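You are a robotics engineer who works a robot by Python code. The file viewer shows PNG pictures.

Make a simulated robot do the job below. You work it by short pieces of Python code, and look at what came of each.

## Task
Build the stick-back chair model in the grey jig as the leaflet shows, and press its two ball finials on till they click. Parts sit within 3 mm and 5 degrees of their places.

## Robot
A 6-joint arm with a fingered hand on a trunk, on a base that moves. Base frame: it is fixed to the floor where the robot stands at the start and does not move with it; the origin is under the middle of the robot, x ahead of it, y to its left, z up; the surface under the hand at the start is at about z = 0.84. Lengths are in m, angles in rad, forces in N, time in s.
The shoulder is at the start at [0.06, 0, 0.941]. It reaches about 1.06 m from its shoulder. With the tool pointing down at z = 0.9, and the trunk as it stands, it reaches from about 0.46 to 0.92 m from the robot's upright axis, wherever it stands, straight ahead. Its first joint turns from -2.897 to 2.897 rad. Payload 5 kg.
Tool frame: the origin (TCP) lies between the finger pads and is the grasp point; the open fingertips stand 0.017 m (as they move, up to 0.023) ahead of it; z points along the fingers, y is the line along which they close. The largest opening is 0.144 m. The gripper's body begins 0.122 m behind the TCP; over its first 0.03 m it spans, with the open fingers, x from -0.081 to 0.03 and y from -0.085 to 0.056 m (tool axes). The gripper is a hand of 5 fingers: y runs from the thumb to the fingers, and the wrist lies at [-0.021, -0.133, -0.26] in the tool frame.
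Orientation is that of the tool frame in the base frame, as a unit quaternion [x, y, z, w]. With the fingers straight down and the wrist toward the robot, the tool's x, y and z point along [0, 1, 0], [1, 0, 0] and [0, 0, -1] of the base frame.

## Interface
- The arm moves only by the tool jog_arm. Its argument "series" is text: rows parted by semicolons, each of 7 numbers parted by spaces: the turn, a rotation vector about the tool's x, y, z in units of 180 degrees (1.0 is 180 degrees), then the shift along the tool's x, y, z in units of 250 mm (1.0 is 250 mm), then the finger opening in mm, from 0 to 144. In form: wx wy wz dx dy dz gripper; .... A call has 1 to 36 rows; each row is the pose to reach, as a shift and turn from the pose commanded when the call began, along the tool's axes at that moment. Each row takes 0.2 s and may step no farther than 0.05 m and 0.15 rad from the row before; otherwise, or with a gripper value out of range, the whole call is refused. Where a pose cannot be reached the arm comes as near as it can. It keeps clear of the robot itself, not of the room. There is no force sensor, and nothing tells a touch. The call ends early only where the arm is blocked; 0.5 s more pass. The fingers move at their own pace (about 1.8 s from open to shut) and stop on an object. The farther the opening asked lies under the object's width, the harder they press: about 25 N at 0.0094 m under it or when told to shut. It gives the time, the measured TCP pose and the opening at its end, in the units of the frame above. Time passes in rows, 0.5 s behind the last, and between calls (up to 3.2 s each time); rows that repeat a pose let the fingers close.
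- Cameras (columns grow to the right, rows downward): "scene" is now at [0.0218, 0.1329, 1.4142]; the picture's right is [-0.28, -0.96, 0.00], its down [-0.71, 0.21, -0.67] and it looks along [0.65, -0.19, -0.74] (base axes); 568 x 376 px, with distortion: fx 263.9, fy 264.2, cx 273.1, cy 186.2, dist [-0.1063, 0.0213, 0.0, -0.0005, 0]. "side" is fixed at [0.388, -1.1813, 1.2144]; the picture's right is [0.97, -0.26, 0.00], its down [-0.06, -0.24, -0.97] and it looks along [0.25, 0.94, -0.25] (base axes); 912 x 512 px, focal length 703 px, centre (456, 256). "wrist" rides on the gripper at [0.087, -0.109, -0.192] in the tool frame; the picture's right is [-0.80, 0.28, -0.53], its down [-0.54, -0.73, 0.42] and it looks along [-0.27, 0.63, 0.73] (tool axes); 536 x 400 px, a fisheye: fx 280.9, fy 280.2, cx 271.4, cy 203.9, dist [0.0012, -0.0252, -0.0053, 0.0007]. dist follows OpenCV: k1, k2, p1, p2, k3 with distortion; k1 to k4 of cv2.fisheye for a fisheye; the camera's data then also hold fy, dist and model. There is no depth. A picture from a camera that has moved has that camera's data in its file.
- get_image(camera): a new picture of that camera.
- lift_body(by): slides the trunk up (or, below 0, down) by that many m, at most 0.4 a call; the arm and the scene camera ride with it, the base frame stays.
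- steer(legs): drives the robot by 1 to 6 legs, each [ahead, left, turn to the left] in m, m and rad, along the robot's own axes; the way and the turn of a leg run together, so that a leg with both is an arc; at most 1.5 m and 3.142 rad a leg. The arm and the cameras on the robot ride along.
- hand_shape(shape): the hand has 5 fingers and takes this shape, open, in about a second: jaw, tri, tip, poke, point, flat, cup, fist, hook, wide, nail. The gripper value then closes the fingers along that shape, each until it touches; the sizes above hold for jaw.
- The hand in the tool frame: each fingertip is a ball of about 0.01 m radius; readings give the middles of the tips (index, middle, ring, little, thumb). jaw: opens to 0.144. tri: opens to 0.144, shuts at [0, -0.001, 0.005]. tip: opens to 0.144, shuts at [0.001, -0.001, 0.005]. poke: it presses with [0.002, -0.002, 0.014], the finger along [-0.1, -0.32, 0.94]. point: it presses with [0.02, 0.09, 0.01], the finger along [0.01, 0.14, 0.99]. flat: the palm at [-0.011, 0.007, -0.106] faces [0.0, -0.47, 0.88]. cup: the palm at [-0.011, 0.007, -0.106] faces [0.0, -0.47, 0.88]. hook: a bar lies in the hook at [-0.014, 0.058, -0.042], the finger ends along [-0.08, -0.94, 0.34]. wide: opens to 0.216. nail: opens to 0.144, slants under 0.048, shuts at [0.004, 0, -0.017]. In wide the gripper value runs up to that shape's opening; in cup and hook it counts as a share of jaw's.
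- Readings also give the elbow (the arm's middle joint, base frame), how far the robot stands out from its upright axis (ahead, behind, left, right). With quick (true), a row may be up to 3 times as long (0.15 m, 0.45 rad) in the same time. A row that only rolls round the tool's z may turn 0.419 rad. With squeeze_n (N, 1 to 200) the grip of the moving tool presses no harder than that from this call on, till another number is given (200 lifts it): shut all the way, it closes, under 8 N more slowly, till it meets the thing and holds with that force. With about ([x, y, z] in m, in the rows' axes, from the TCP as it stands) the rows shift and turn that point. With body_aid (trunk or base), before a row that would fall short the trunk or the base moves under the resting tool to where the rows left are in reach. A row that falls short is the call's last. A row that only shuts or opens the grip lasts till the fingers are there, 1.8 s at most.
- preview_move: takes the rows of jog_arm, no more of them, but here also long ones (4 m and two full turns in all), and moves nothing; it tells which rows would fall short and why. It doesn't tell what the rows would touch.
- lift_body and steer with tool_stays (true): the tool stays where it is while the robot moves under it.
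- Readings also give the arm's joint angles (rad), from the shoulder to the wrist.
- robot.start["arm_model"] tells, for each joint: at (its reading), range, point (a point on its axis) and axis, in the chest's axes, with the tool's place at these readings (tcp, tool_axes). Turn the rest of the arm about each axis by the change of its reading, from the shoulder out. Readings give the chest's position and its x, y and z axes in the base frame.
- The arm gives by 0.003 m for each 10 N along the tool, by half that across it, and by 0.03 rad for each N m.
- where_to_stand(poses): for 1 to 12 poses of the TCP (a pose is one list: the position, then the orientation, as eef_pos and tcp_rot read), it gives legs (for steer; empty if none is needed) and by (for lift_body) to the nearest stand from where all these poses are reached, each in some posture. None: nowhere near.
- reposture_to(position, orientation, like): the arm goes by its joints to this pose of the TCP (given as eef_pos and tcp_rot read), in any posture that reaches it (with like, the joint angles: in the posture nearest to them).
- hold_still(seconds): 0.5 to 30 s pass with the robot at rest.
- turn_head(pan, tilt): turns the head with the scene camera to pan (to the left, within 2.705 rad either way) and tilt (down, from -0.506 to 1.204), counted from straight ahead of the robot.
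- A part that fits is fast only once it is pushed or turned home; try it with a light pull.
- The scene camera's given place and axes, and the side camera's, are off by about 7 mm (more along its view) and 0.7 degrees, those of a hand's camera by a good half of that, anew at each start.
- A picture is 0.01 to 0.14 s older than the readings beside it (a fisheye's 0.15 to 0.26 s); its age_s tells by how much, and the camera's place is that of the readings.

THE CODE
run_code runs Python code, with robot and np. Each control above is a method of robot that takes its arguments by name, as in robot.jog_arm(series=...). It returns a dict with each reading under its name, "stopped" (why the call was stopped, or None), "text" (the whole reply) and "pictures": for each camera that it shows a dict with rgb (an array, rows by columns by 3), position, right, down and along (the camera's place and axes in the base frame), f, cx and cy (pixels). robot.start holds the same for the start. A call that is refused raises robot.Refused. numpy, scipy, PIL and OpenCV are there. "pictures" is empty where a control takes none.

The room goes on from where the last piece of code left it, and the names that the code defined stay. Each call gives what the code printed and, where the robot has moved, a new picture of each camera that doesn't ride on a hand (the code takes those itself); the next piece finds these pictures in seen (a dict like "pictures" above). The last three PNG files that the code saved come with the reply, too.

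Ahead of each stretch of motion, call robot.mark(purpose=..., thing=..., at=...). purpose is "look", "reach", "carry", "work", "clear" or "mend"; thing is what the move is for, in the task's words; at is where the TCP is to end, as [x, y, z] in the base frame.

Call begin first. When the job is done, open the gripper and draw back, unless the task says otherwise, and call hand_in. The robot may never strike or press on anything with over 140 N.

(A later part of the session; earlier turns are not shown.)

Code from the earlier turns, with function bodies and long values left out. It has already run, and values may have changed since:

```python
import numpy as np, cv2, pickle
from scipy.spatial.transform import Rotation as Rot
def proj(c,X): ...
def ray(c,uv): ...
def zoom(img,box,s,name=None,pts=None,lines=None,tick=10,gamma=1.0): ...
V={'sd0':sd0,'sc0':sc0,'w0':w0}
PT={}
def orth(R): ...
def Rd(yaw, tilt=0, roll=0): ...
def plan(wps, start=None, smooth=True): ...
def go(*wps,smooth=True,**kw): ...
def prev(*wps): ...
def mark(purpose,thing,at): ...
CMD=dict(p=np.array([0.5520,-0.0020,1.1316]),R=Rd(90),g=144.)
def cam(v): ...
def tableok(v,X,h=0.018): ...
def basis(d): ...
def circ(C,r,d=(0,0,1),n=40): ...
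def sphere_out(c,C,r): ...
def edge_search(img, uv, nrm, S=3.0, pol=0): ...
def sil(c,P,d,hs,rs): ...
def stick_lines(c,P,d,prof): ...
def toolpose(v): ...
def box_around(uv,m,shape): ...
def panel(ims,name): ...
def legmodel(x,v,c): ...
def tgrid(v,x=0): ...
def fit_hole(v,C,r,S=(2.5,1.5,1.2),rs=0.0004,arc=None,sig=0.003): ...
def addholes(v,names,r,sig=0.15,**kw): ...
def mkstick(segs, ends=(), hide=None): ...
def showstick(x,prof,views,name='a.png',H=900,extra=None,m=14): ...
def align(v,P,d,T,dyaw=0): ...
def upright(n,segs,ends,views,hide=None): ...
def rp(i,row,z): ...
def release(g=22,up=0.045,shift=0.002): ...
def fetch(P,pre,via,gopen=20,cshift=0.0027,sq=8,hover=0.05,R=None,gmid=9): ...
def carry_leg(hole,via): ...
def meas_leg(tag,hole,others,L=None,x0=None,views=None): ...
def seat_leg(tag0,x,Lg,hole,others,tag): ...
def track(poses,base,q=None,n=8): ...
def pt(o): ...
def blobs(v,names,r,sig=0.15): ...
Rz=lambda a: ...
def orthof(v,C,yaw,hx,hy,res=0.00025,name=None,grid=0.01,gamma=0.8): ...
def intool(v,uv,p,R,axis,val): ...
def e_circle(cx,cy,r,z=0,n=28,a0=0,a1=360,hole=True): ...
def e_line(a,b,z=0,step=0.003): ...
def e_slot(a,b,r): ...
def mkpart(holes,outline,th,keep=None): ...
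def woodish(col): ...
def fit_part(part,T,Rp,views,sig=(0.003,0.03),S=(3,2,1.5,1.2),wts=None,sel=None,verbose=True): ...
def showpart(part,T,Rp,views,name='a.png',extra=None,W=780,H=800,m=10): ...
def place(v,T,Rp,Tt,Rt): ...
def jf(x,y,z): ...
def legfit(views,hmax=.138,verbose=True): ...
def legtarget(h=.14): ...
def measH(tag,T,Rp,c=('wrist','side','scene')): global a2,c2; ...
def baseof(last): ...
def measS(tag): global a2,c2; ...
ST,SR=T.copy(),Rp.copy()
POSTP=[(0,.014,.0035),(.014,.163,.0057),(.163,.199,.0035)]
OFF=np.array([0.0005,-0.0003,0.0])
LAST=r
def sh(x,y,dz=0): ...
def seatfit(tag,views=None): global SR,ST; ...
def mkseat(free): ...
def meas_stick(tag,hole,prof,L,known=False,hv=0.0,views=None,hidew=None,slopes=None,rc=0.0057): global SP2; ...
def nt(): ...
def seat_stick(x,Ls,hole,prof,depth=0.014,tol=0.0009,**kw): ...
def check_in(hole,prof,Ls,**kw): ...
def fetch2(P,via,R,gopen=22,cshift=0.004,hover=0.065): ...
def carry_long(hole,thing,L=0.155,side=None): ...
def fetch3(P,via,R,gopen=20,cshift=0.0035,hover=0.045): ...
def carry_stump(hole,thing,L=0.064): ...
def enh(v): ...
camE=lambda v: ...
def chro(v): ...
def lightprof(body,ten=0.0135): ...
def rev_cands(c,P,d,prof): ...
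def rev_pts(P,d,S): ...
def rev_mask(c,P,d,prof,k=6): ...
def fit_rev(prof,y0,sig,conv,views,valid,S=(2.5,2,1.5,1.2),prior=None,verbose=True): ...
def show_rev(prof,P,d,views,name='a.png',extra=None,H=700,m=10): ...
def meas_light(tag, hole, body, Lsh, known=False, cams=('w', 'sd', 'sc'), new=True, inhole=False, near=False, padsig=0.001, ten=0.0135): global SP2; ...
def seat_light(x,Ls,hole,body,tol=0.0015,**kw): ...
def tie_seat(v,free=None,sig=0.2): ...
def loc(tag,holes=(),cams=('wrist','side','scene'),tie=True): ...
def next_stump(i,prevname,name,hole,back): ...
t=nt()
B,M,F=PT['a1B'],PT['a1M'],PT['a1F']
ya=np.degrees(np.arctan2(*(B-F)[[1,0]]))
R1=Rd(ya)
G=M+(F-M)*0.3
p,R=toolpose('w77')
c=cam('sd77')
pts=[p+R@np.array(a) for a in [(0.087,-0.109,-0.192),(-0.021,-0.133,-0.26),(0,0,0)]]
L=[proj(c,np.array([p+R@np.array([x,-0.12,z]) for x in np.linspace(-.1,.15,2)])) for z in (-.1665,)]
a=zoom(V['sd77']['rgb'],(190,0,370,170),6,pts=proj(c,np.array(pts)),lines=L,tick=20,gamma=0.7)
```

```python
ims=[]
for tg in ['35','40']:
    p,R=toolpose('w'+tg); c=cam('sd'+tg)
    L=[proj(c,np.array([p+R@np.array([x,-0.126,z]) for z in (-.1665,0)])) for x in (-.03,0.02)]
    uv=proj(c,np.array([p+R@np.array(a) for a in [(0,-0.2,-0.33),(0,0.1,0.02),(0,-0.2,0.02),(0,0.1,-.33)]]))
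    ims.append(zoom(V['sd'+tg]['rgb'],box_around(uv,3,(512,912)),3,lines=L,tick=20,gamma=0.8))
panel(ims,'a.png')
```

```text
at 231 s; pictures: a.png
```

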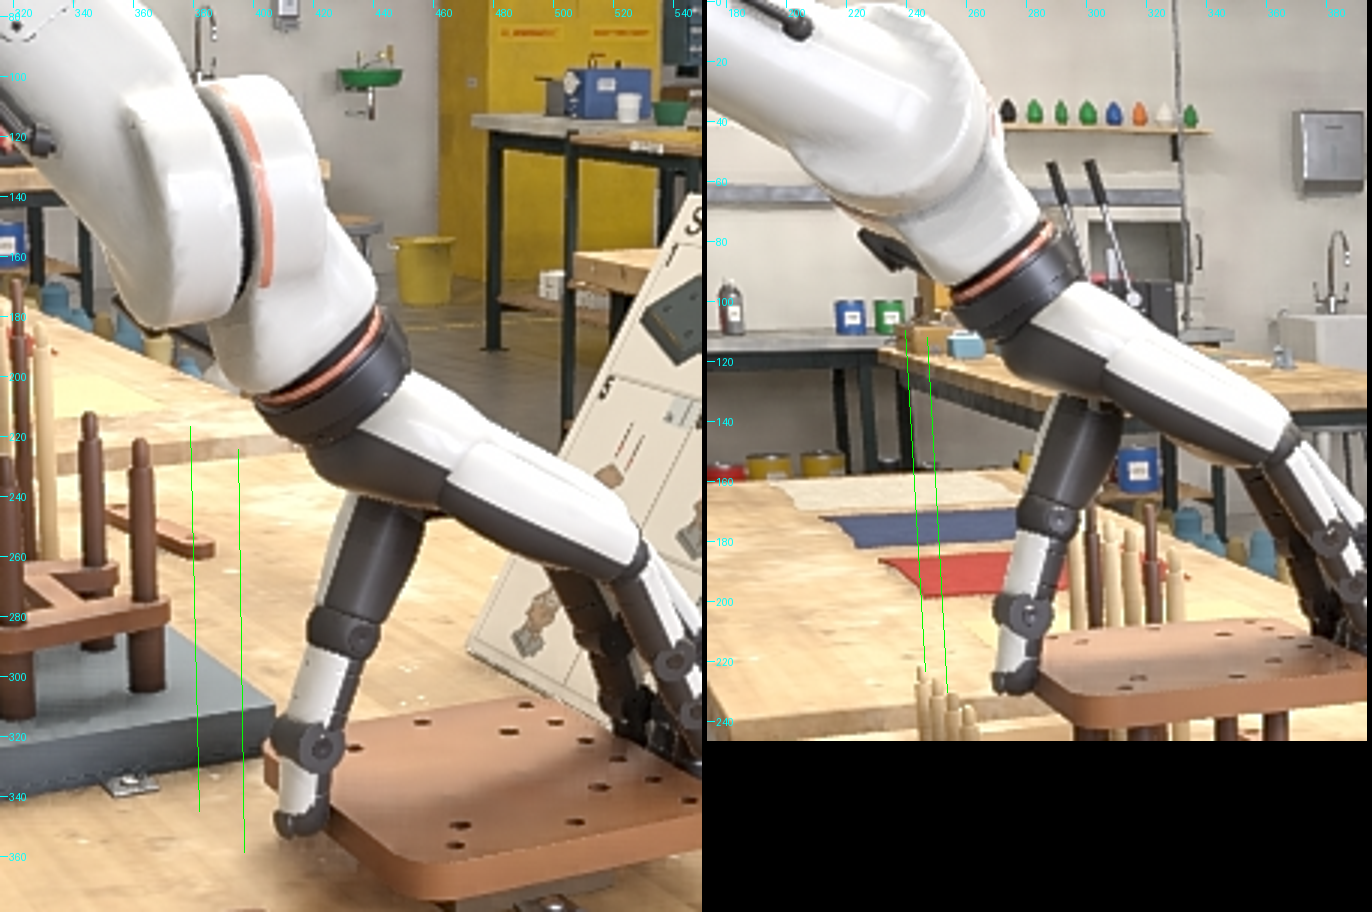

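```python
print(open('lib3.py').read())
for tg in ['20','21','22','23','24','25','26']:
    v=V['w'+tg]; p,R=toolpose('w'+tg); print(tg,v['cmd']['p'],v['cmd']['g'],np.round(v['cmd']['R'][2],3),'act',p,np.round(R[2],3),v['last']['grip_width'],np.round(v['last']['fingertips'],4)[[0,1,4]].tolist())
def boxd(P,lo,hi): return np.linalg.norm(np.maximum(np.maximum(np.array(lo)-P,P-np.array(hi)),0),axis=1)
def segd(P,a,b):
    a=np.array(a);b=np.array(b); t=np.clip((P-a)@(b-a)/((b-a)@(b-a)),0,1); return np.linalg.norm(P-a-t[:,None]*(b-a),axis=1)
def handd(P,g=0.03):
    return np.min([boxd(P,(-.025,-.035-g/2,-.045),(.03,.06+g/2,.02)),boxd(P,(-.082,-.07,-.184),(.034,.08,-.04)),segd(P,(-.021,-.07,-.2),(-.021,-.133,-.26))-.05,segd(P,(0,-.1,-.2),(.087,-.109,-.204))-.014],0)
def vline(P,z0,z1): return np.c_[np.tile(P[:2],(12,1)),np.linspace(z0,z1,12)]
OB={}
for s in(1,-1):
    OB['post%d'%s]=vline(sh(.063,.07*s),1.0,1.186)
    for x_ in(.007,-.049): OB['st%d%d'%(s,x_*1000)]=vline(sh(x_,.07*s),1.0,1.07)
for i in(-1,1,2,4): OB['sp%d'%i]=vline(rp(i,1,1),.86,1.023)
def clear(wps,held=None,skip=()):
    best={}
    path=plan(wps); path=[(CMD['p'],CMD['R'],CMD['g'])]+path
    for k,((p0,R0,g),(p1,R1,g1)) in enumerate(zip(path[:-1],path[1:])):
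        for s in(.33,.67,1):
            p=p0+(p1-p0)*s; R=orth(R0+(R1-R0)*s)
            for n,P in OB.items():
                if n in skip: continue
                Q=(P-p)@R; d=handd(Q,g/1000).min()-.006
                if d<best.get(n,(9,))[0]: best[n]=(d,k)
                if held:
                    d=held(Q).min()-.006
                    if d<best.get('h'+n,(9,))[0]: best['h'+n]=(d,k)
    print(len(path)-1,'rows; clearance mm',{n:(int(d*1000),k) for n,(d,k) in sorted(best.items(),key=lambda a:a[1][0])[:6]})
G1=M+(F-M)*0.3
w=[((0.45,0.09,1.10),Rd(45),30,0.04),((0.56,0.25,1.07),Rd(95),40,0.04),(np.r_[G1[:2],0.97],Rd(ya),42,0.04),(np.r_[G1[:2],0.885],Rd(ya),42,0.02)]
clear(w); prev(*w)
```

```text
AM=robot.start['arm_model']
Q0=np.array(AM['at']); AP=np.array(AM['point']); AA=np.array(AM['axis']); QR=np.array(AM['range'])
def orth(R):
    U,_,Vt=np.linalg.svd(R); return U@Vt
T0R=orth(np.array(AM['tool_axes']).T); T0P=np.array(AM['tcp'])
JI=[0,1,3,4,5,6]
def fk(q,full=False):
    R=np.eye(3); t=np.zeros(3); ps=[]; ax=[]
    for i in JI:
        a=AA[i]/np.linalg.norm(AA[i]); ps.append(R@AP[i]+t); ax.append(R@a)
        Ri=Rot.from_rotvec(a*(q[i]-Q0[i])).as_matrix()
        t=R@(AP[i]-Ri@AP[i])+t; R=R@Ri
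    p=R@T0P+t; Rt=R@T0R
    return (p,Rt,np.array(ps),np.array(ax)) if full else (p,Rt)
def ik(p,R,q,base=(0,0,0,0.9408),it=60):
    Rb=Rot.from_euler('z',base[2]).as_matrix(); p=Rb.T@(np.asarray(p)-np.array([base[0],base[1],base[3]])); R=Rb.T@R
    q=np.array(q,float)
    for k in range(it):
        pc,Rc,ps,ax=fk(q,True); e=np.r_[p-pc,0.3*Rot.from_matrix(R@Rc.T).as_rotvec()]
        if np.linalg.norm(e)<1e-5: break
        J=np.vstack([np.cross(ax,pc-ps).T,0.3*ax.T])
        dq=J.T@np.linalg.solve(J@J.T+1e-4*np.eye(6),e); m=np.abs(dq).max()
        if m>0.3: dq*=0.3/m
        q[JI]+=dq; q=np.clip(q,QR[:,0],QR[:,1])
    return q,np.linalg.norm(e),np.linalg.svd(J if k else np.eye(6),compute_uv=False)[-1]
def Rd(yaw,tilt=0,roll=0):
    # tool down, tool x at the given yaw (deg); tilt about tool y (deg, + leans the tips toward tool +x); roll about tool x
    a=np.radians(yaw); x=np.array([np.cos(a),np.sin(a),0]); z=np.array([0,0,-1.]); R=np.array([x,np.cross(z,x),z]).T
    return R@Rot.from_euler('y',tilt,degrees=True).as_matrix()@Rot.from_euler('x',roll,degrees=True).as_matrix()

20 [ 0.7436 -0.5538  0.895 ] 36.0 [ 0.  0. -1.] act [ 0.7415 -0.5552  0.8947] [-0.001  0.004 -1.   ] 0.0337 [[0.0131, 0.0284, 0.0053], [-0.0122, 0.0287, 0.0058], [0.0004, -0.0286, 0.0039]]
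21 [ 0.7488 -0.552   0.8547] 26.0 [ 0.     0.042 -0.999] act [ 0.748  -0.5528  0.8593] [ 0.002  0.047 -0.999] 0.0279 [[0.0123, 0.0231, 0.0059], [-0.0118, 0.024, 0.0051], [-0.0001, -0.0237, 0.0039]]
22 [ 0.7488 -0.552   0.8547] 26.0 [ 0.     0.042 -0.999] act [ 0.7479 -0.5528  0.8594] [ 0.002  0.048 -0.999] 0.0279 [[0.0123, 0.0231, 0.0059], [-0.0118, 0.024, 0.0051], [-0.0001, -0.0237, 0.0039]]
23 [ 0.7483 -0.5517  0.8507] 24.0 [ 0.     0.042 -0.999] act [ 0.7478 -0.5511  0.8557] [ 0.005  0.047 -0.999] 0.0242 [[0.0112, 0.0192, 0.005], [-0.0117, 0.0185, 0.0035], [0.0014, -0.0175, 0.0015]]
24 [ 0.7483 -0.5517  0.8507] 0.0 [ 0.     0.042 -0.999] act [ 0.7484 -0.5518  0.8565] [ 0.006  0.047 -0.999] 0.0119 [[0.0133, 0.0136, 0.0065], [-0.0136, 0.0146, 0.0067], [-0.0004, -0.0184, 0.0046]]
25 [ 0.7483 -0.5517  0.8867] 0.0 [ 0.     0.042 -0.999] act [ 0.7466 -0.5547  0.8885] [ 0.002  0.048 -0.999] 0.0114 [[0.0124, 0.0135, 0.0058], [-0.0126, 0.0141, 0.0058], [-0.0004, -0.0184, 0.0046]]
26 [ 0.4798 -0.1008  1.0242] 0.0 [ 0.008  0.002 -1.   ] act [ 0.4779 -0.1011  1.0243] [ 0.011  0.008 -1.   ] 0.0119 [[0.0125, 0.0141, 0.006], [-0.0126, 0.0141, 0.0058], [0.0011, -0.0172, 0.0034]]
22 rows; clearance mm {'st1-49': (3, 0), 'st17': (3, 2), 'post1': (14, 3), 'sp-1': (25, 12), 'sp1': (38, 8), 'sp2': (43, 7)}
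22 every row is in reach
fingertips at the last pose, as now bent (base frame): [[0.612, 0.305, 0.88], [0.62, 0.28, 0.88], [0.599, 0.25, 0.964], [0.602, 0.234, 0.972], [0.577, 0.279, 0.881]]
at 231 s; pictures: scene, side
```

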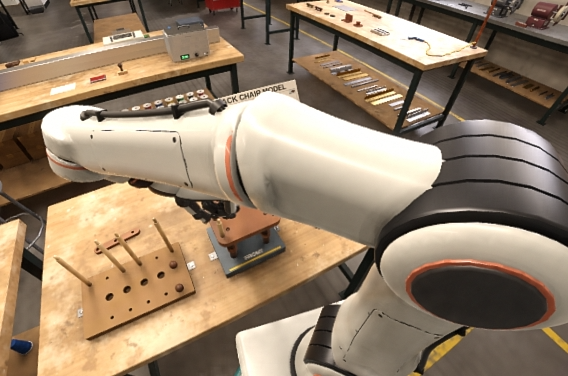

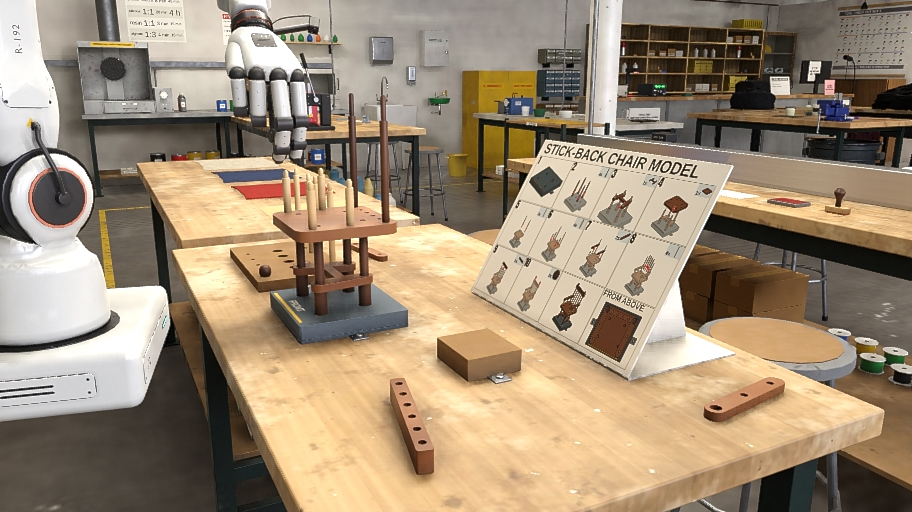

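```python
Ra1=Rd(ya,0,-2.5)
w=[((0.432,0.08,1.112),Rd(42),30,0.04),((0.555,0.245,1.075),Rd(95),40,0.04),(np.r_[G1[:2],0.97],Ra1,42,0.04),(np.r_[G1[:2],0.885],Ra1,42,0.022)]
clear(w)
mark('reach','arm rail',np.r_[G1[:2],0.857])
go(*w)
t=nt(); p,R=loc(t)
RAIL=mkpart([e_circle(.056,0,.0066),e_circle(0,0,.00425,n=20),e_circle(-.056,0,.00425,n=20)],e_slot((-.065,0),(.056,0),.012),.012)
T1,Rp1=M.copy(),Rz(ya)
globals()['PD']={}
showpart(RAIL,T1,Rp1,['w'+t,'sc'+t],'a.png')
zoom(V['w'+t]['rgb'],(0,0,536,400),2,'c.png',tick=50)
```

```text
23 rows; clearance mm {'st1-49': (3, 0), 'st17': (8, 2), 'sp-1': (24, 22), 'post1': (24, 4), 'sp1': (45, 9), 'sp2': (51, 8)}
t 236.5 stopped: None pos [0.596  0.2856 0.8849] err mm [-0.1 -0.8 -0.1] rot err [-0.0037  0.0043  0.0003] grip 0.042
matches [27, 40] tcp [0.5955 0.2852 0.8827] act-cmd [-0.6 -1.2 -2.3] [-0.0025  0.0056  0.003 ]
at 236 s; pictures: scene, side, a.png, c.png
```

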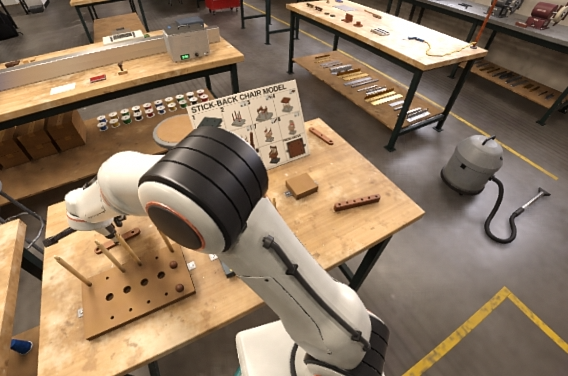

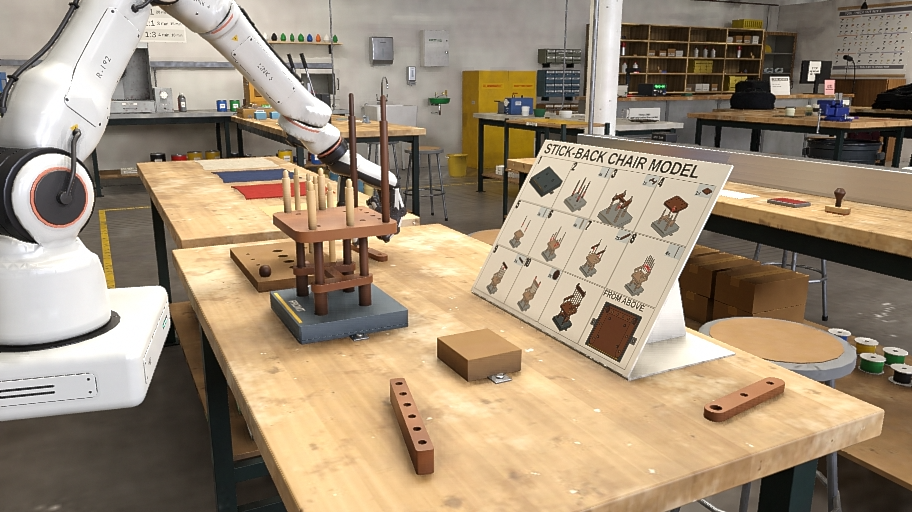

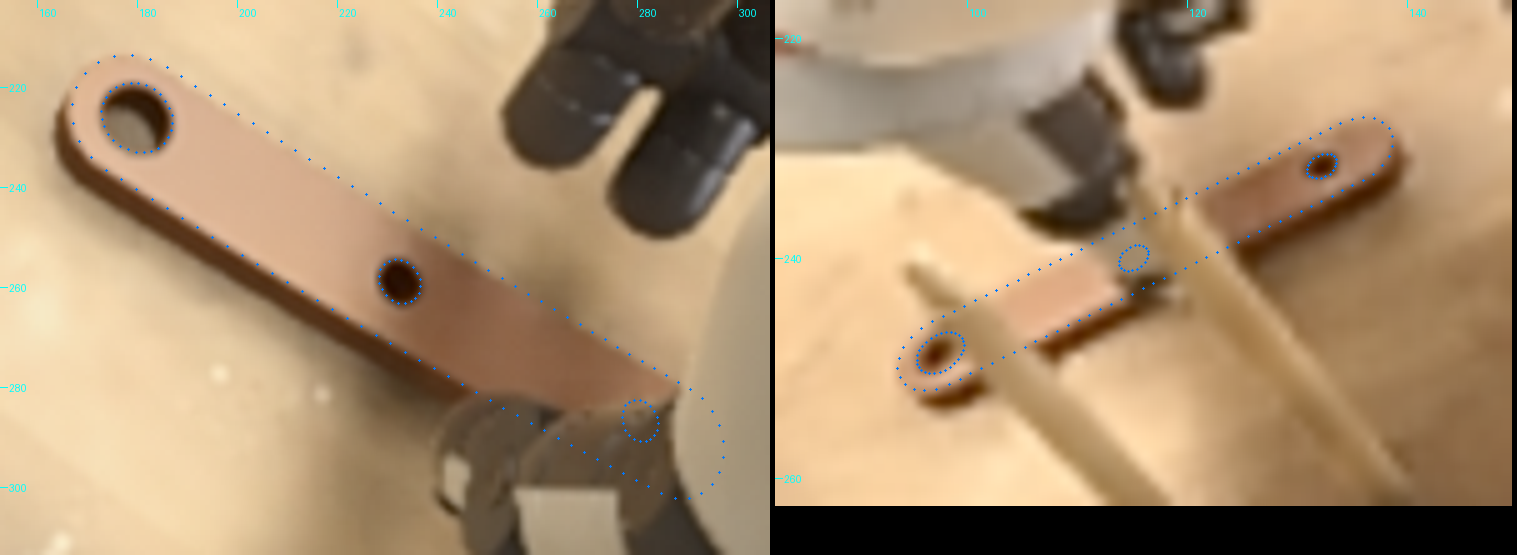

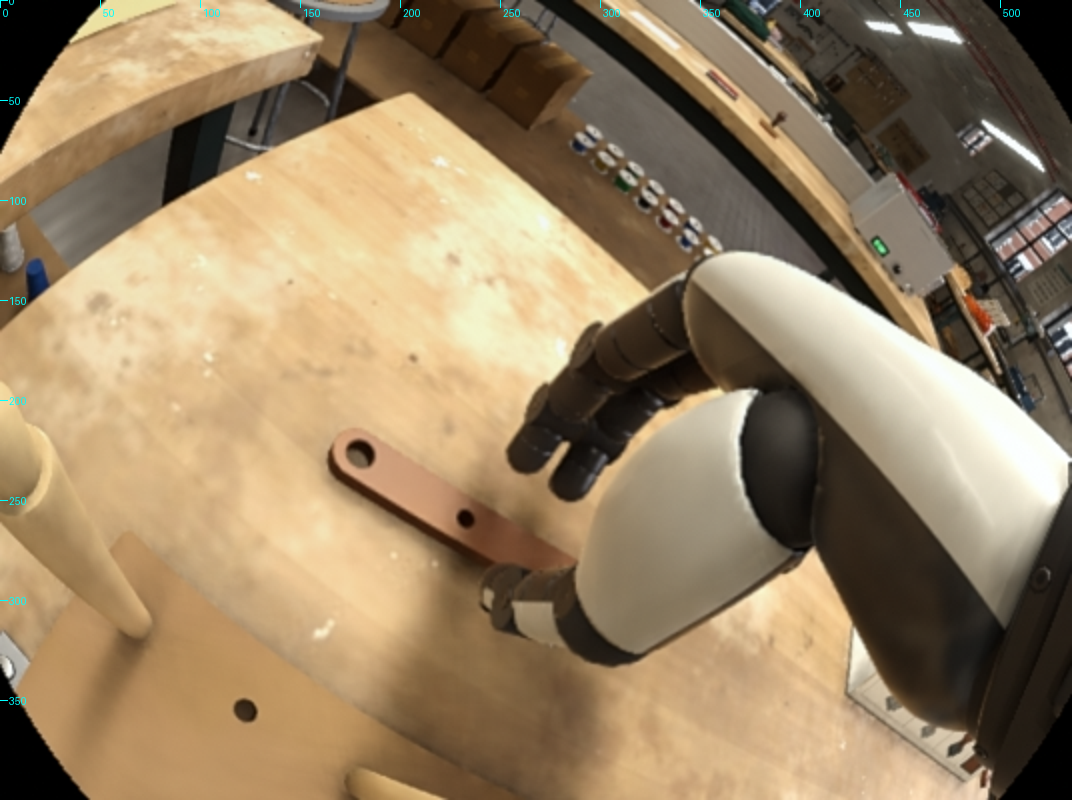

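```python
def railsel(P,kind): return P[:,0]>-0.012
T1,Rp1=fit_part(RAIL,M,Rz(ya),['w'+t],sig=(.002,.002,.0003,.001,.001,.02),sel={'w'+t:railsel})
showpart(RAIL,T1,Rp1,['w'+t],'a.png',W=1400)
# back-project the found edges on to the top plane
def edges_on(v,part,T,Rp,s=2):
    c=cam(v); X=part['P']@Rp.T+T; N=part['N']@Rp.T; tg=np.cross(Rp[:,2],N); uv=proj(c,X); t2=proj(c,X+1e-4*tg)-uv; n=np.stack([-t2[:,1],t2[:,0]],1); n/=np.linalg.norm(n,axis=1)[:,None]
    off,g=edge_search(np.asarray(V[v]['rgb'],np.float32),uv,n,s); e=uv+off[:,None]*n; d=ray(c,e); o=np.asarray(c['position'])
    k=((X-o)@Rp[:,2])/(d@Rp[:,2]); return (o+d*k[:,None]-T)@Rp,g
E,g=edges_on('w'+t,RAIL,T1,Rp1)
def cfit(E):
    A=np.c_[2*E[:,:2],np.ones(len(E))]; s=np.linalg.lstsq(A,(E[:,:2]**2).sum(1),rcond=None)[0]; return np.round(np.r_[s[:2],np.sqrt(s[2]+s[0]**2+s[1]**2)]*1000,2)
print(cfit(E[:28]),cfit(E[28:48]))
k=(RAIL['kind']==1)&(RAIL['P'][:,0]>-.01)&(RAIL['P'][:,0]<.05)
print([np.round(np.median(E[k&(RAIL['P'][:,1]*s>0),1])*1000,2) for s in(1,-1)])
p,R=toolpose('w'+t); print('rail in tool',R.T@(T1-p),R.T@Rp1[:,0]); print(LAST['fingertips'])
```

```text
part at [0.5907 0.3024 0.8514] yaw 109.40 up [-0.0001  0.    ] sd [0.14 0.06 0.24 1.   0.99 1.76] [129] med 0.18
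[55.94  0.18  6.75] [0.01 0.19 4.36]
[np.float64(11.95), np.float64(-11.58)]
rail in tool [ 0.0179 -0.0001  0.0314] [ 1.     -0.0034 -0.0006]
[[0.0122, 0.031, 0.0064], [-0.013, 0.0312, 0.0051], [-0.0353, -0.0097, -0.0787], [-0.0515, -0.012, -0.0876], [0.0003, -0.0319, 0.0041]]
at 236 s; pictures: a.png
```

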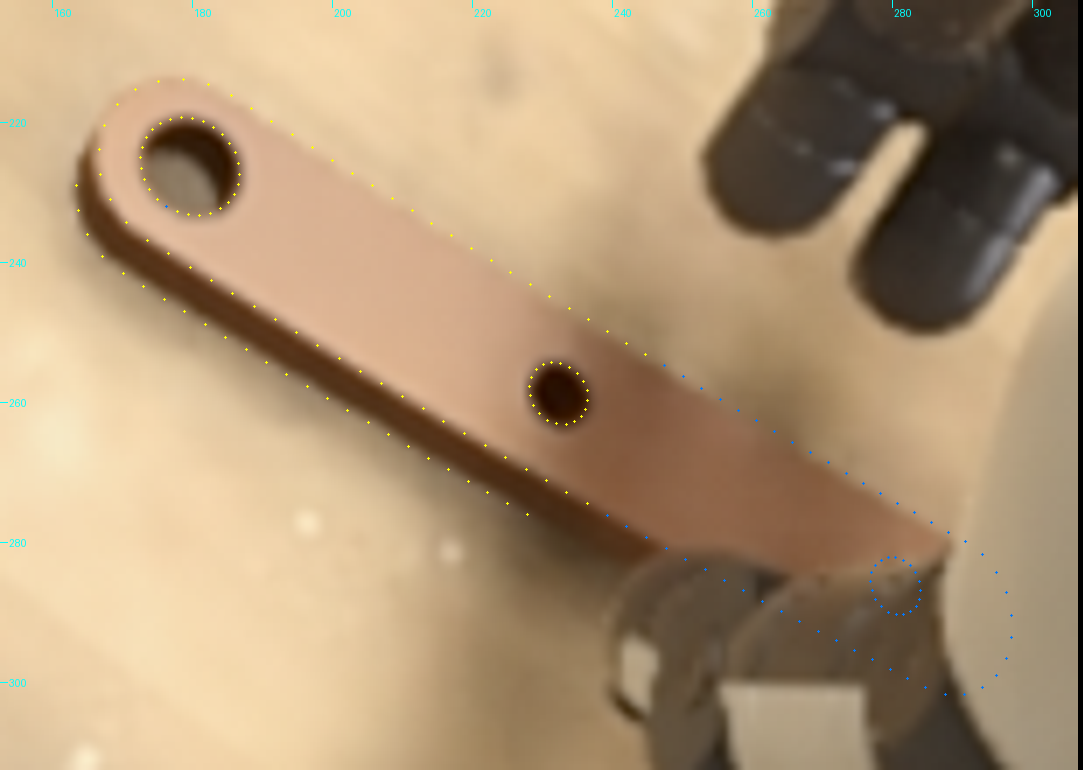

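```python
RAIL=mkpart([e_circle(.056,0,.00675),e_circle(0,0,.00436,n=20),e_circle(-.056,0,.00436,n=20)],e_slot((-.065,0),(.056,0),.0118),.012)
q=CMD['p'].copy(); e=CMD['R'][:,1]
q[:2]+=-e[:2]*0.0005; q[2]=0.8575
go((q+[0,0,0.008],None,36,0.01),(q,None,34,0.004))
t=nt(); p,R=loc(t,cams=('wrist',)); print('rail in tool',R.T@(T1-p)); print(LAST['fingertips'])
zoom(V['w'+t]['rgb'],(150,190,320,320),6,'a.png',tick=20,gamma=.8)
```

```text
t 238.1 stopped: None pos [0.5958 0.2854 0.8596] err mm [ 0.1 -0.8  2.1] rot err [-0.0037  0.0043  0.0003] grip 0.0348
matches [30] tcp [0.5963 0.2854 0.8572] act-cmd [ 0.6 -0.8 -0.3] [-0.0015  0.0054  0.0009]
rail in tool [0.018  0.     0.0058]
[[0.0127, 0.027, 0.0062], [-0.0119, 0.0267, 0.0052], [-0.0353, -0.0097, -0.0787], [-0.052, -0.0115, -0.0877], [0.0005, -0.0269, 0.0037]]
at 238 s; pictures: scene, side, a.png
```

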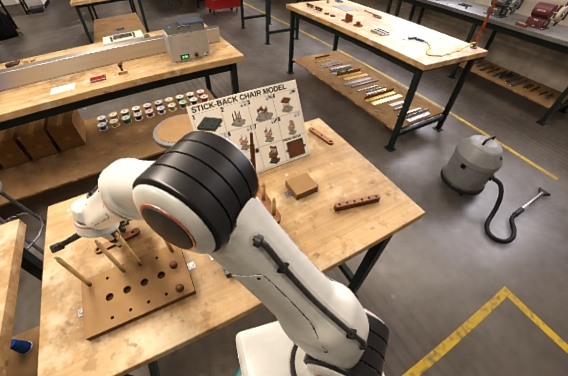

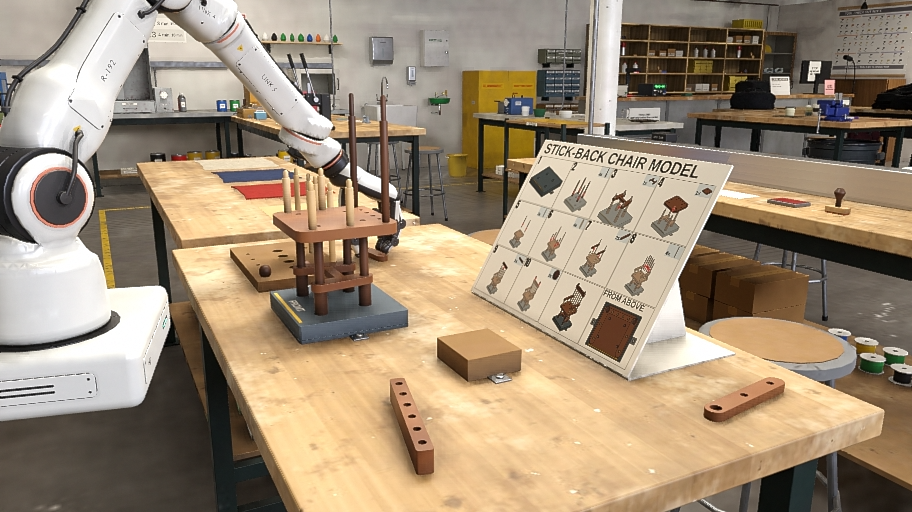

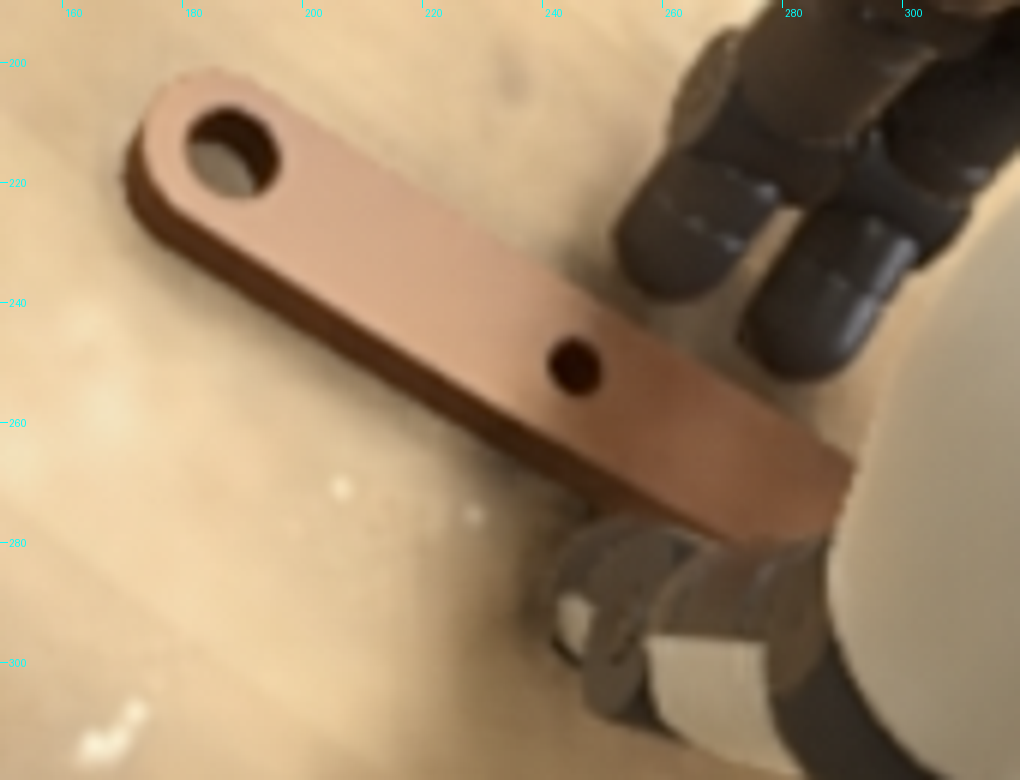

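```python
go((CMD['p']+[0,0,-0.0015],None,26,0.001),(None,None,0,0.01,2),smooth=False,squeeze_n=12)
t=nt(); p,R=loc(t,cams=('wrist',)); print(LAST['fingertips'])
T,Rp=fit_part(RAIL,T1,Rp1,['w'+t],sig=(.002,.002,.0005,.02,.01,.02),sel={'w'+t:railsel})
print('rail in tool',R.T@(T-p),R.T@Rp); showpart(RAIL,T,Rp,['w'+t],'a.png',W=1100)
```

```text
t 239.9 stopped: None pos [0.5974 0.2858 0.8573] err mm [ 1.7 -0.4  1.3] rot err [-0.0037  0.0043  0.0003] grip 0.026
matches [30] tcp [0.5963 0.2858 0.8558] act-cmd [ 0.7 -0.4 -0.2] [-0.0018  0.0037  0.0013]
[[0.0119, 0.0199, 0.0051], [-0.0121, 0.0206, 0.0047], [-0.0363, -0.0068, -0.0932], [-0.0519, -0.0082, -0.0998], [0.0005, -0.0188, 0.0029]]
part at [0.5912 0.3027 0.8508] yaw 110.58 up [-0.0159  0.0015] sd [0.18 0.06 0.27 8.91 6.09 5.55] [114] med 0.10
rail in tool [0.0176 0.0005 0.005 ] [[ 0.9997 -0.0257  0.0061]
 [-0.0258 -0.9994  0.025 ]
 [ 0.0054 -0.0252 -0.9997]]
at 240 s; pictures: scene, side, a.png
```

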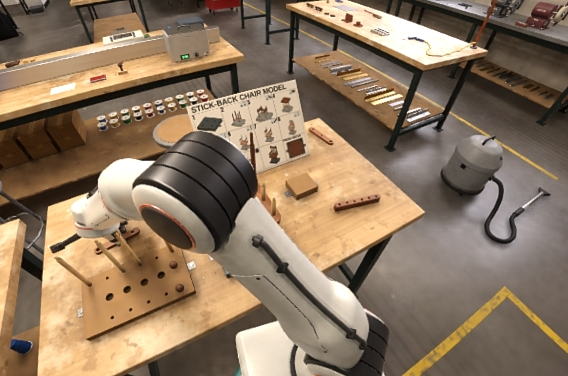

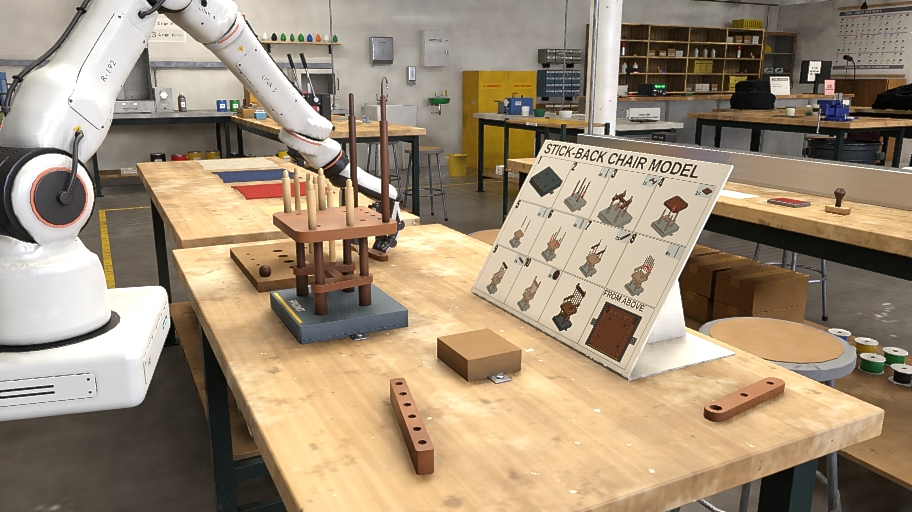

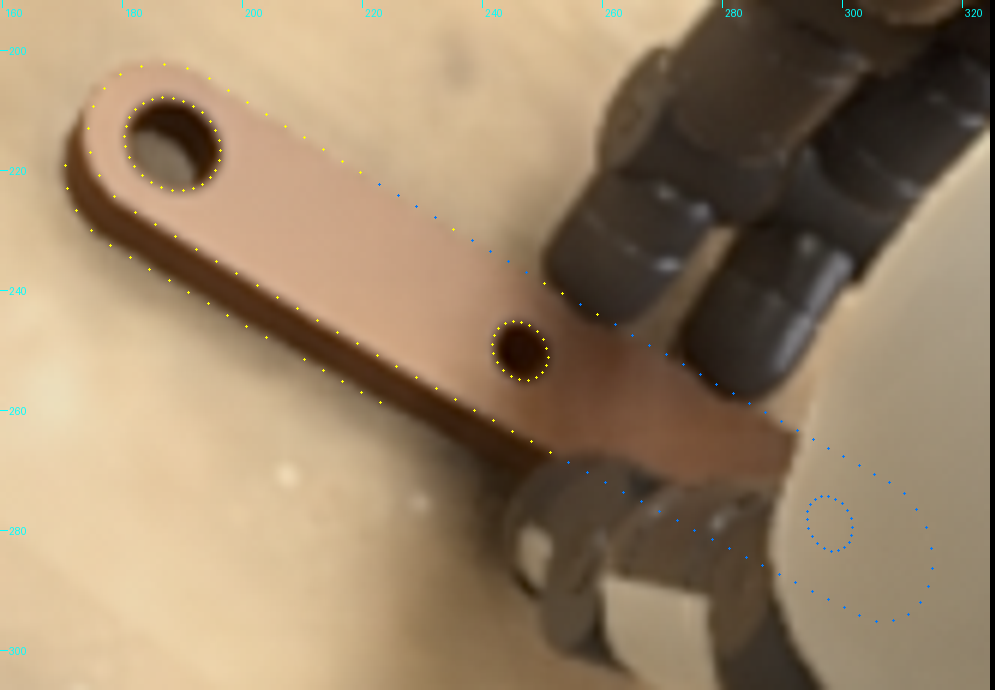

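```python
Hr=sh(.007,.07,.055+.012)
mark('carry','arm rail',sh(-.0106,.07,.055+.017))
p0=CMD['p'].copy()
go((p0+[0,0,0.012],None,None,0.006),(p0+[0,0,0.05],None,None,0.016))
pin,Rin=R.T@(T-p),R.T@Rp
t=nt(); p,R=loc(t,cams=('wrist',)); print(LAST['fingertips'])
T,Rp=fit_part(RAIL,p+R@pin,R@Rin,['w'+t],sig=(.002,.002,.001,.05,.03,.02),sel={'w'+t:railsel})
print('rail in tool',R.T@(T-p),R.T@Rp); showpart(RAIL,T,Rp,['w'+t],'a.png',W=1100)
```

```text
t 242.3 stopped: None pos [0.5938 0.2846 0.905 ] err mm [-1.9 -1.6 -1. ] rot err [-0.0037  0.0043  0.0003] grip 0.0254
matches [29] tcp [0.5952 0.2861 0.9025] act-cmd [-0.5 -0.2 -3.5] [-0.0017  0.0043  0.0014]
[[0.0119, 0.0199, 0.0051], [-0.0127, 0.0211, 0.0043], [-0.0363, -0.0059, -0.0926], [-0.0519, -0.0082, -0.0998], [0.0012, -0.0203, 0.003]]
part at [0.5906 0.3031 0.8963] yaw 109.20 up [-0.041   0.0087] sd [ 0.21  0.06  0.35 10.79  7.21  6.85] [127] med 0.15
rail in tool [0.0176 0.001  0.0063] [[ 0.9998 -0.0021  0.0214]
 [-0.0022 -1.      0.0031]
 [ 0.0214 -0.0032 -0.9998]]
at 242 s; pictures: scene, side, a.png
```

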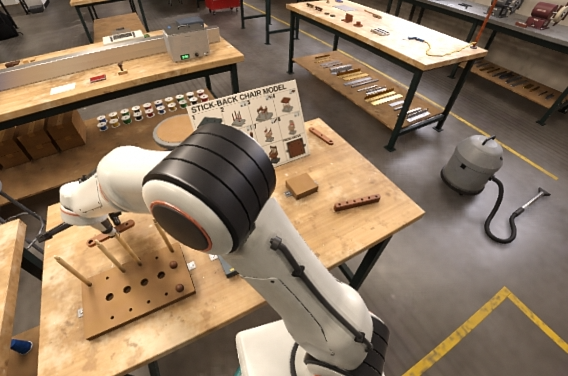

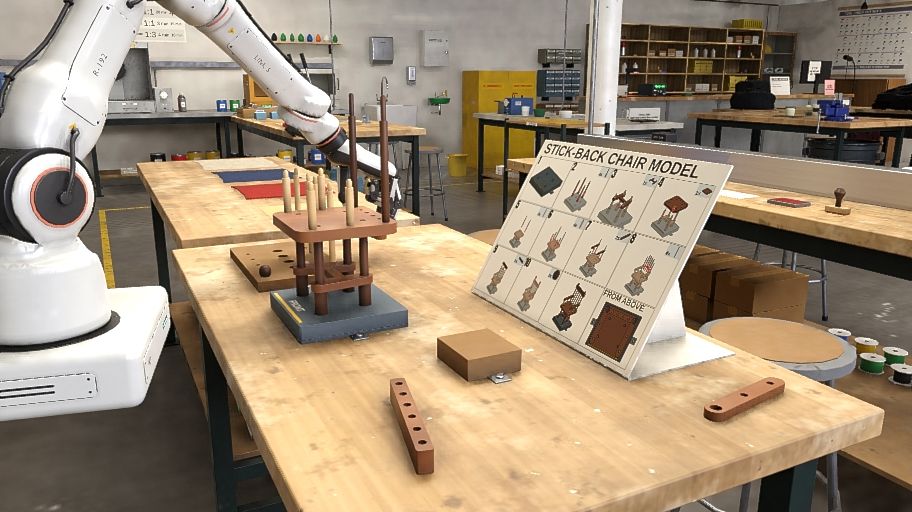

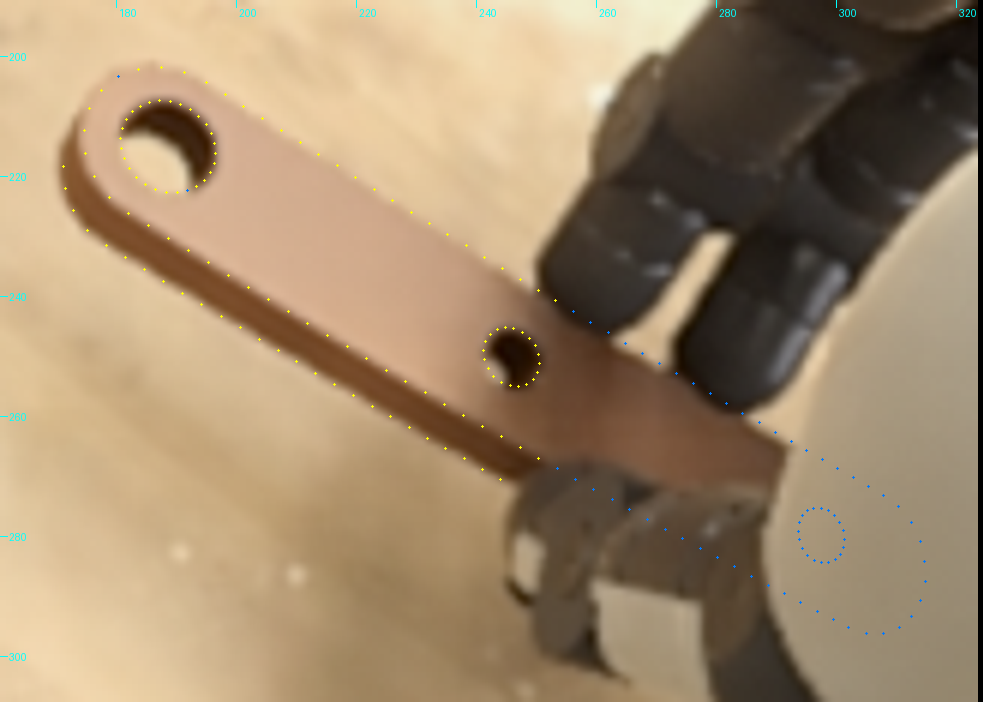

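```python
print(POSTP); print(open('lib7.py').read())
POSTR=np.array([(0,.0057),(.149,.0057),(.149,.0035),(.182,.0035),(.1855,.0015)])
def fit_post(s,views,y0=None,name='a.png'):
    B=sh(.063,.07*s); conv=lambda y:(B+np.r_[y[2:4],y[4]],np.r_[y[:2],1.])
    y,sc=fit_rev(POSTR,y0 if y0 is not None else [0,0,0,0,0],[.02,.02,.0004,.0004,.001],conv,views,lambda v,h,uv:h>0.002,S=(3,2,1.5,1.2))
    P,d=conv(y); d/=np.linalg.norm(d); print('post',s,np.round(y,4),'shoulder',P+.149*d,'top',P+.1855*d); show_rev(POSTR,P,d,views,name); return P,d
PL,dL=fit_post(1,['w77','sd77'])
PR_,dR=fit_post(-1,['w77','sd77'],name='b.png')
```

```text
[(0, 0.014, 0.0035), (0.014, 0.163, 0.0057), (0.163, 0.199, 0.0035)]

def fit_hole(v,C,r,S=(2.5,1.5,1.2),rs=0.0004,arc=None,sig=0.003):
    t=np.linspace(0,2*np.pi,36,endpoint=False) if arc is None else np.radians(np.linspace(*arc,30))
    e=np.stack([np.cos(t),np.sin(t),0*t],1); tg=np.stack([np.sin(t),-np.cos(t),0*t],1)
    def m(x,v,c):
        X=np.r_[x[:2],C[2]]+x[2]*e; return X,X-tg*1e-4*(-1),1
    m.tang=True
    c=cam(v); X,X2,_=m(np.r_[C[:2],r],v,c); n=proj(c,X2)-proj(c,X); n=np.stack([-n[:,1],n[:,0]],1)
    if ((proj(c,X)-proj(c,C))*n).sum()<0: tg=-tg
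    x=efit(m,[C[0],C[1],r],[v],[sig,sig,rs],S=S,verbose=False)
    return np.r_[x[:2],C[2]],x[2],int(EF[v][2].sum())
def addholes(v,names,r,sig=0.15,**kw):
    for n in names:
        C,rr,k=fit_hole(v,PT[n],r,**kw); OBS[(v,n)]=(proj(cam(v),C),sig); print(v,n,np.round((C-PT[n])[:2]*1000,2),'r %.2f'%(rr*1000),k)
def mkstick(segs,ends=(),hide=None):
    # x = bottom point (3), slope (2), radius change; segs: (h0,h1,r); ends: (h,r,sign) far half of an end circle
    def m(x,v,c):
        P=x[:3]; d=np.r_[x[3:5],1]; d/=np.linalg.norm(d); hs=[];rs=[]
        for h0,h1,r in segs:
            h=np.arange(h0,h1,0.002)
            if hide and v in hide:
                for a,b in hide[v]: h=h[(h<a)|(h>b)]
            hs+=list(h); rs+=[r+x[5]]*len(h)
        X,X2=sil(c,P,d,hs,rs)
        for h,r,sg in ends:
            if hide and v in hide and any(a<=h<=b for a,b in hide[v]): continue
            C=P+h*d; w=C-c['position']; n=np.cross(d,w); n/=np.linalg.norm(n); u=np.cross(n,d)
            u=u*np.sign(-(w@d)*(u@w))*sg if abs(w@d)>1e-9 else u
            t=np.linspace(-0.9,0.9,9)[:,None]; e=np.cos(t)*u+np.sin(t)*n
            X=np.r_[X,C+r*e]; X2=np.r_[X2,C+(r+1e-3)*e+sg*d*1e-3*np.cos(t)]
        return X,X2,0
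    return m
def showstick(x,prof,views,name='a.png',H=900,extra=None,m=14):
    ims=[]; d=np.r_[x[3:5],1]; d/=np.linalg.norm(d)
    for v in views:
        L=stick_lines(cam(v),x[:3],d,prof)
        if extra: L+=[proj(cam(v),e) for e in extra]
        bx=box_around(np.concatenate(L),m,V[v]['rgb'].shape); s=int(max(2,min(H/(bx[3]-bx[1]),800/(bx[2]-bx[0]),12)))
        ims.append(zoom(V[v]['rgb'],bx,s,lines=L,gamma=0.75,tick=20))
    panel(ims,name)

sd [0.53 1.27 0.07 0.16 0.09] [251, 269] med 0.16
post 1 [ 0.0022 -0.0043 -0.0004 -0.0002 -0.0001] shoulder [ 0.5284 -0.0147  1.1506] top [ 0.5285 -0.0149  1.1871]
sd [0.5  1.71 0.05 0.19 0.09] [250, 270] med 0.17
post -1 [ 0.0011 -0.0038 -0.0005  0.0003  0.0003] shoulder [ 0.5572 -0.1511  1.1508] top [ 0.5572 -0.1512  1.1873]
at 242 s; pictures: a.png, b.png
```

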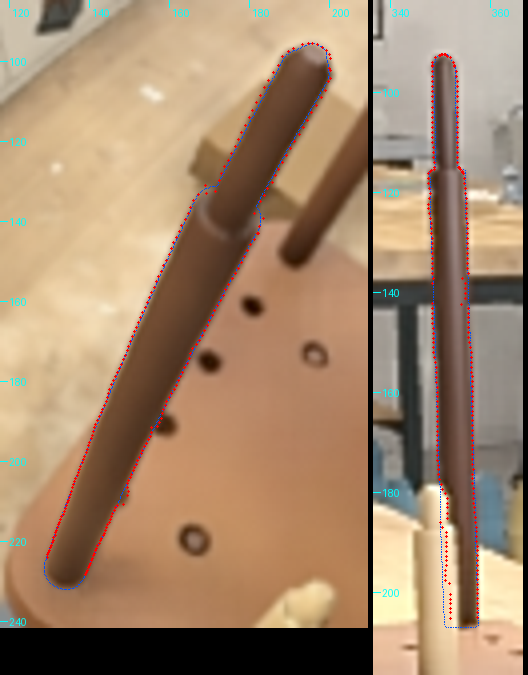

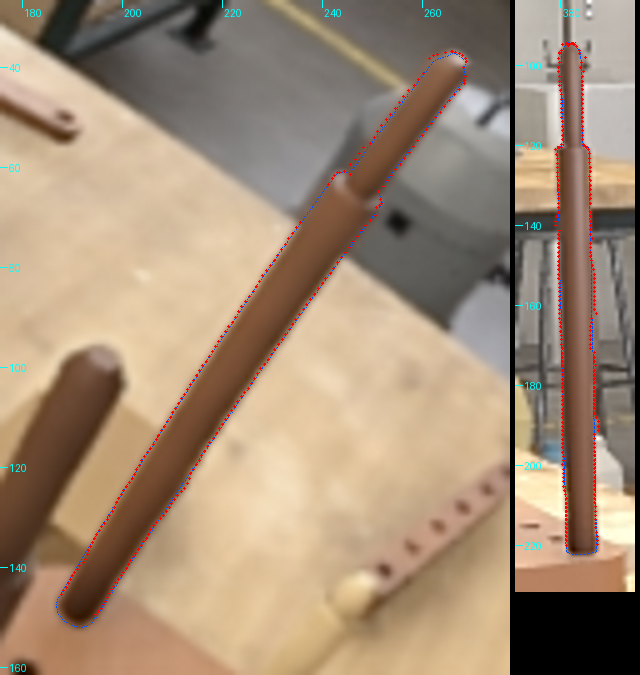

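```python
pin,Rin=R.T@(T-p),R.T@Rp
Rt=Rd(11.95)
def railtcp(Bh,Rt,pin,Rin): return np.asarray(Bh)-Rt@(pin+Rin@[.056,0,0])
h=railtcp([.5285,-.0149,1.187+.009+.012],Rt,pin,Rin); print(h)
held=lambda Q:boxd(Q,(-.062,-.012,.005),(.087,.012,.02))
w=[((0.585,0.275,1.05),Rd(100),None,0.03),((0.53,0.17,1.19),Rd(55),None,0.035),((0.475,0.03,1.235),Rd(18),None,0.035),(h+[0,0,0.015],Rt,None,0.025),(h,Rt,None,0.008)]
clear(w,held); prev(*w)
```

```text
[ 0.4563 -0.0293  1.2155]
24 rows; clearance mm {'hpost1': (3, 23), 'post1': (19, 17), 'sp-1': (42, 0), 'sp1': (67, 3), 'hsp-1': (83, 7), 'post-1': (85, 23)}
24 every row is in reach
fingertips at the last pose, as now bent (base frame): [[0.472, -0.046, 1.211], [0.448, -0.052, 1.212], [0.42, -0.03, 1.309], [0.404, -0.031, 1.316], [0.453, -0.009, 1.213]]
at 242 s; pictures: scene, side
```

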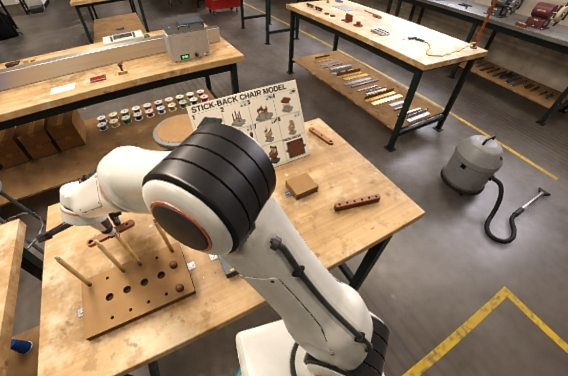

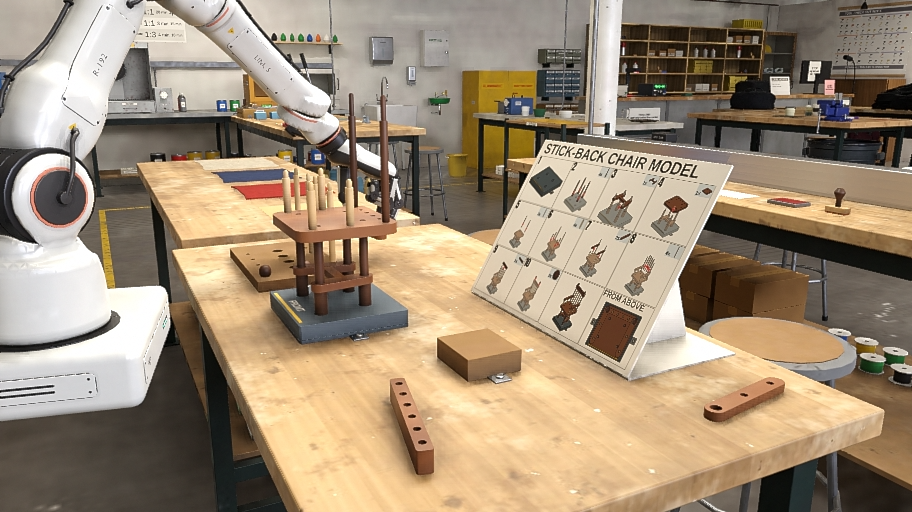

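```python
go(*w)
def meas_rail(t,Bt,new=True,sig=(.002,.002,.002,.03,.04,.02),selw=railsel,cams=('w','sd'),sels=None):
    global pin,Rin
    p,R=loc(t) if new else toolpose('w'+t)
    vs=[c+t for c in cams]
    T,Rp=fit_part(RAIL,p+R@pin,R@Rin,vs,sig=sig,sel={'w'+t:selw,'sd'+t:sels or (lambda P,k:(k>0)&((P[:,0]>0.012)|(P[:,0]<-0.05)))})
    pin,Rin=R.T@(T-p),R.T@Rp; Bh=T+Rp@[.056,0,-.012]
    print('in tool',pin,'big hole bottom - target (chair axes)',np.round(SR.T@(Bh-Bt)*1000,2),'rot',np.round(Rot.from_matrix(Rz(11.95).T@Rp).as_rotvec(),4))
    showpart(RAIL,T,Rp,vs,'a.png',extra=[circ(Bt,.0035)]); return T,Rp
t=nt(); T,Rp=meas_rail(t,np.array([.5285,-.0149,1.187]))
```

```text
t 247.4 stopped: None pos [ 0.4562 -0.0276  1.2174] err mm [-0.1  1.7  1.9] rot err [-0.002  -0.0002  0.0019] grip 0.0254
matches [108, 85, 2, 8] tcp [ 0.4563 -0.0278  1.2173] act-cmd [-0.   1.5  1.8] [-0.0006 -0.0018  0.002 ]
part at [ 0.4737 -0.025   1.2109] yaw 12.23 up [0.0093 0.0132] sd [0.06 0.08 0.09 5.37 1.46 1.66] [117, 49] med 0.09
in tool [0.0176 0.0009 0.0064] big hole bottom - target (chair axes) [ 0.17  1.59 11.23] rot [-0.0109  0.0118  0.005 ]
at 247 s; pictures: scene, side, a.png
```

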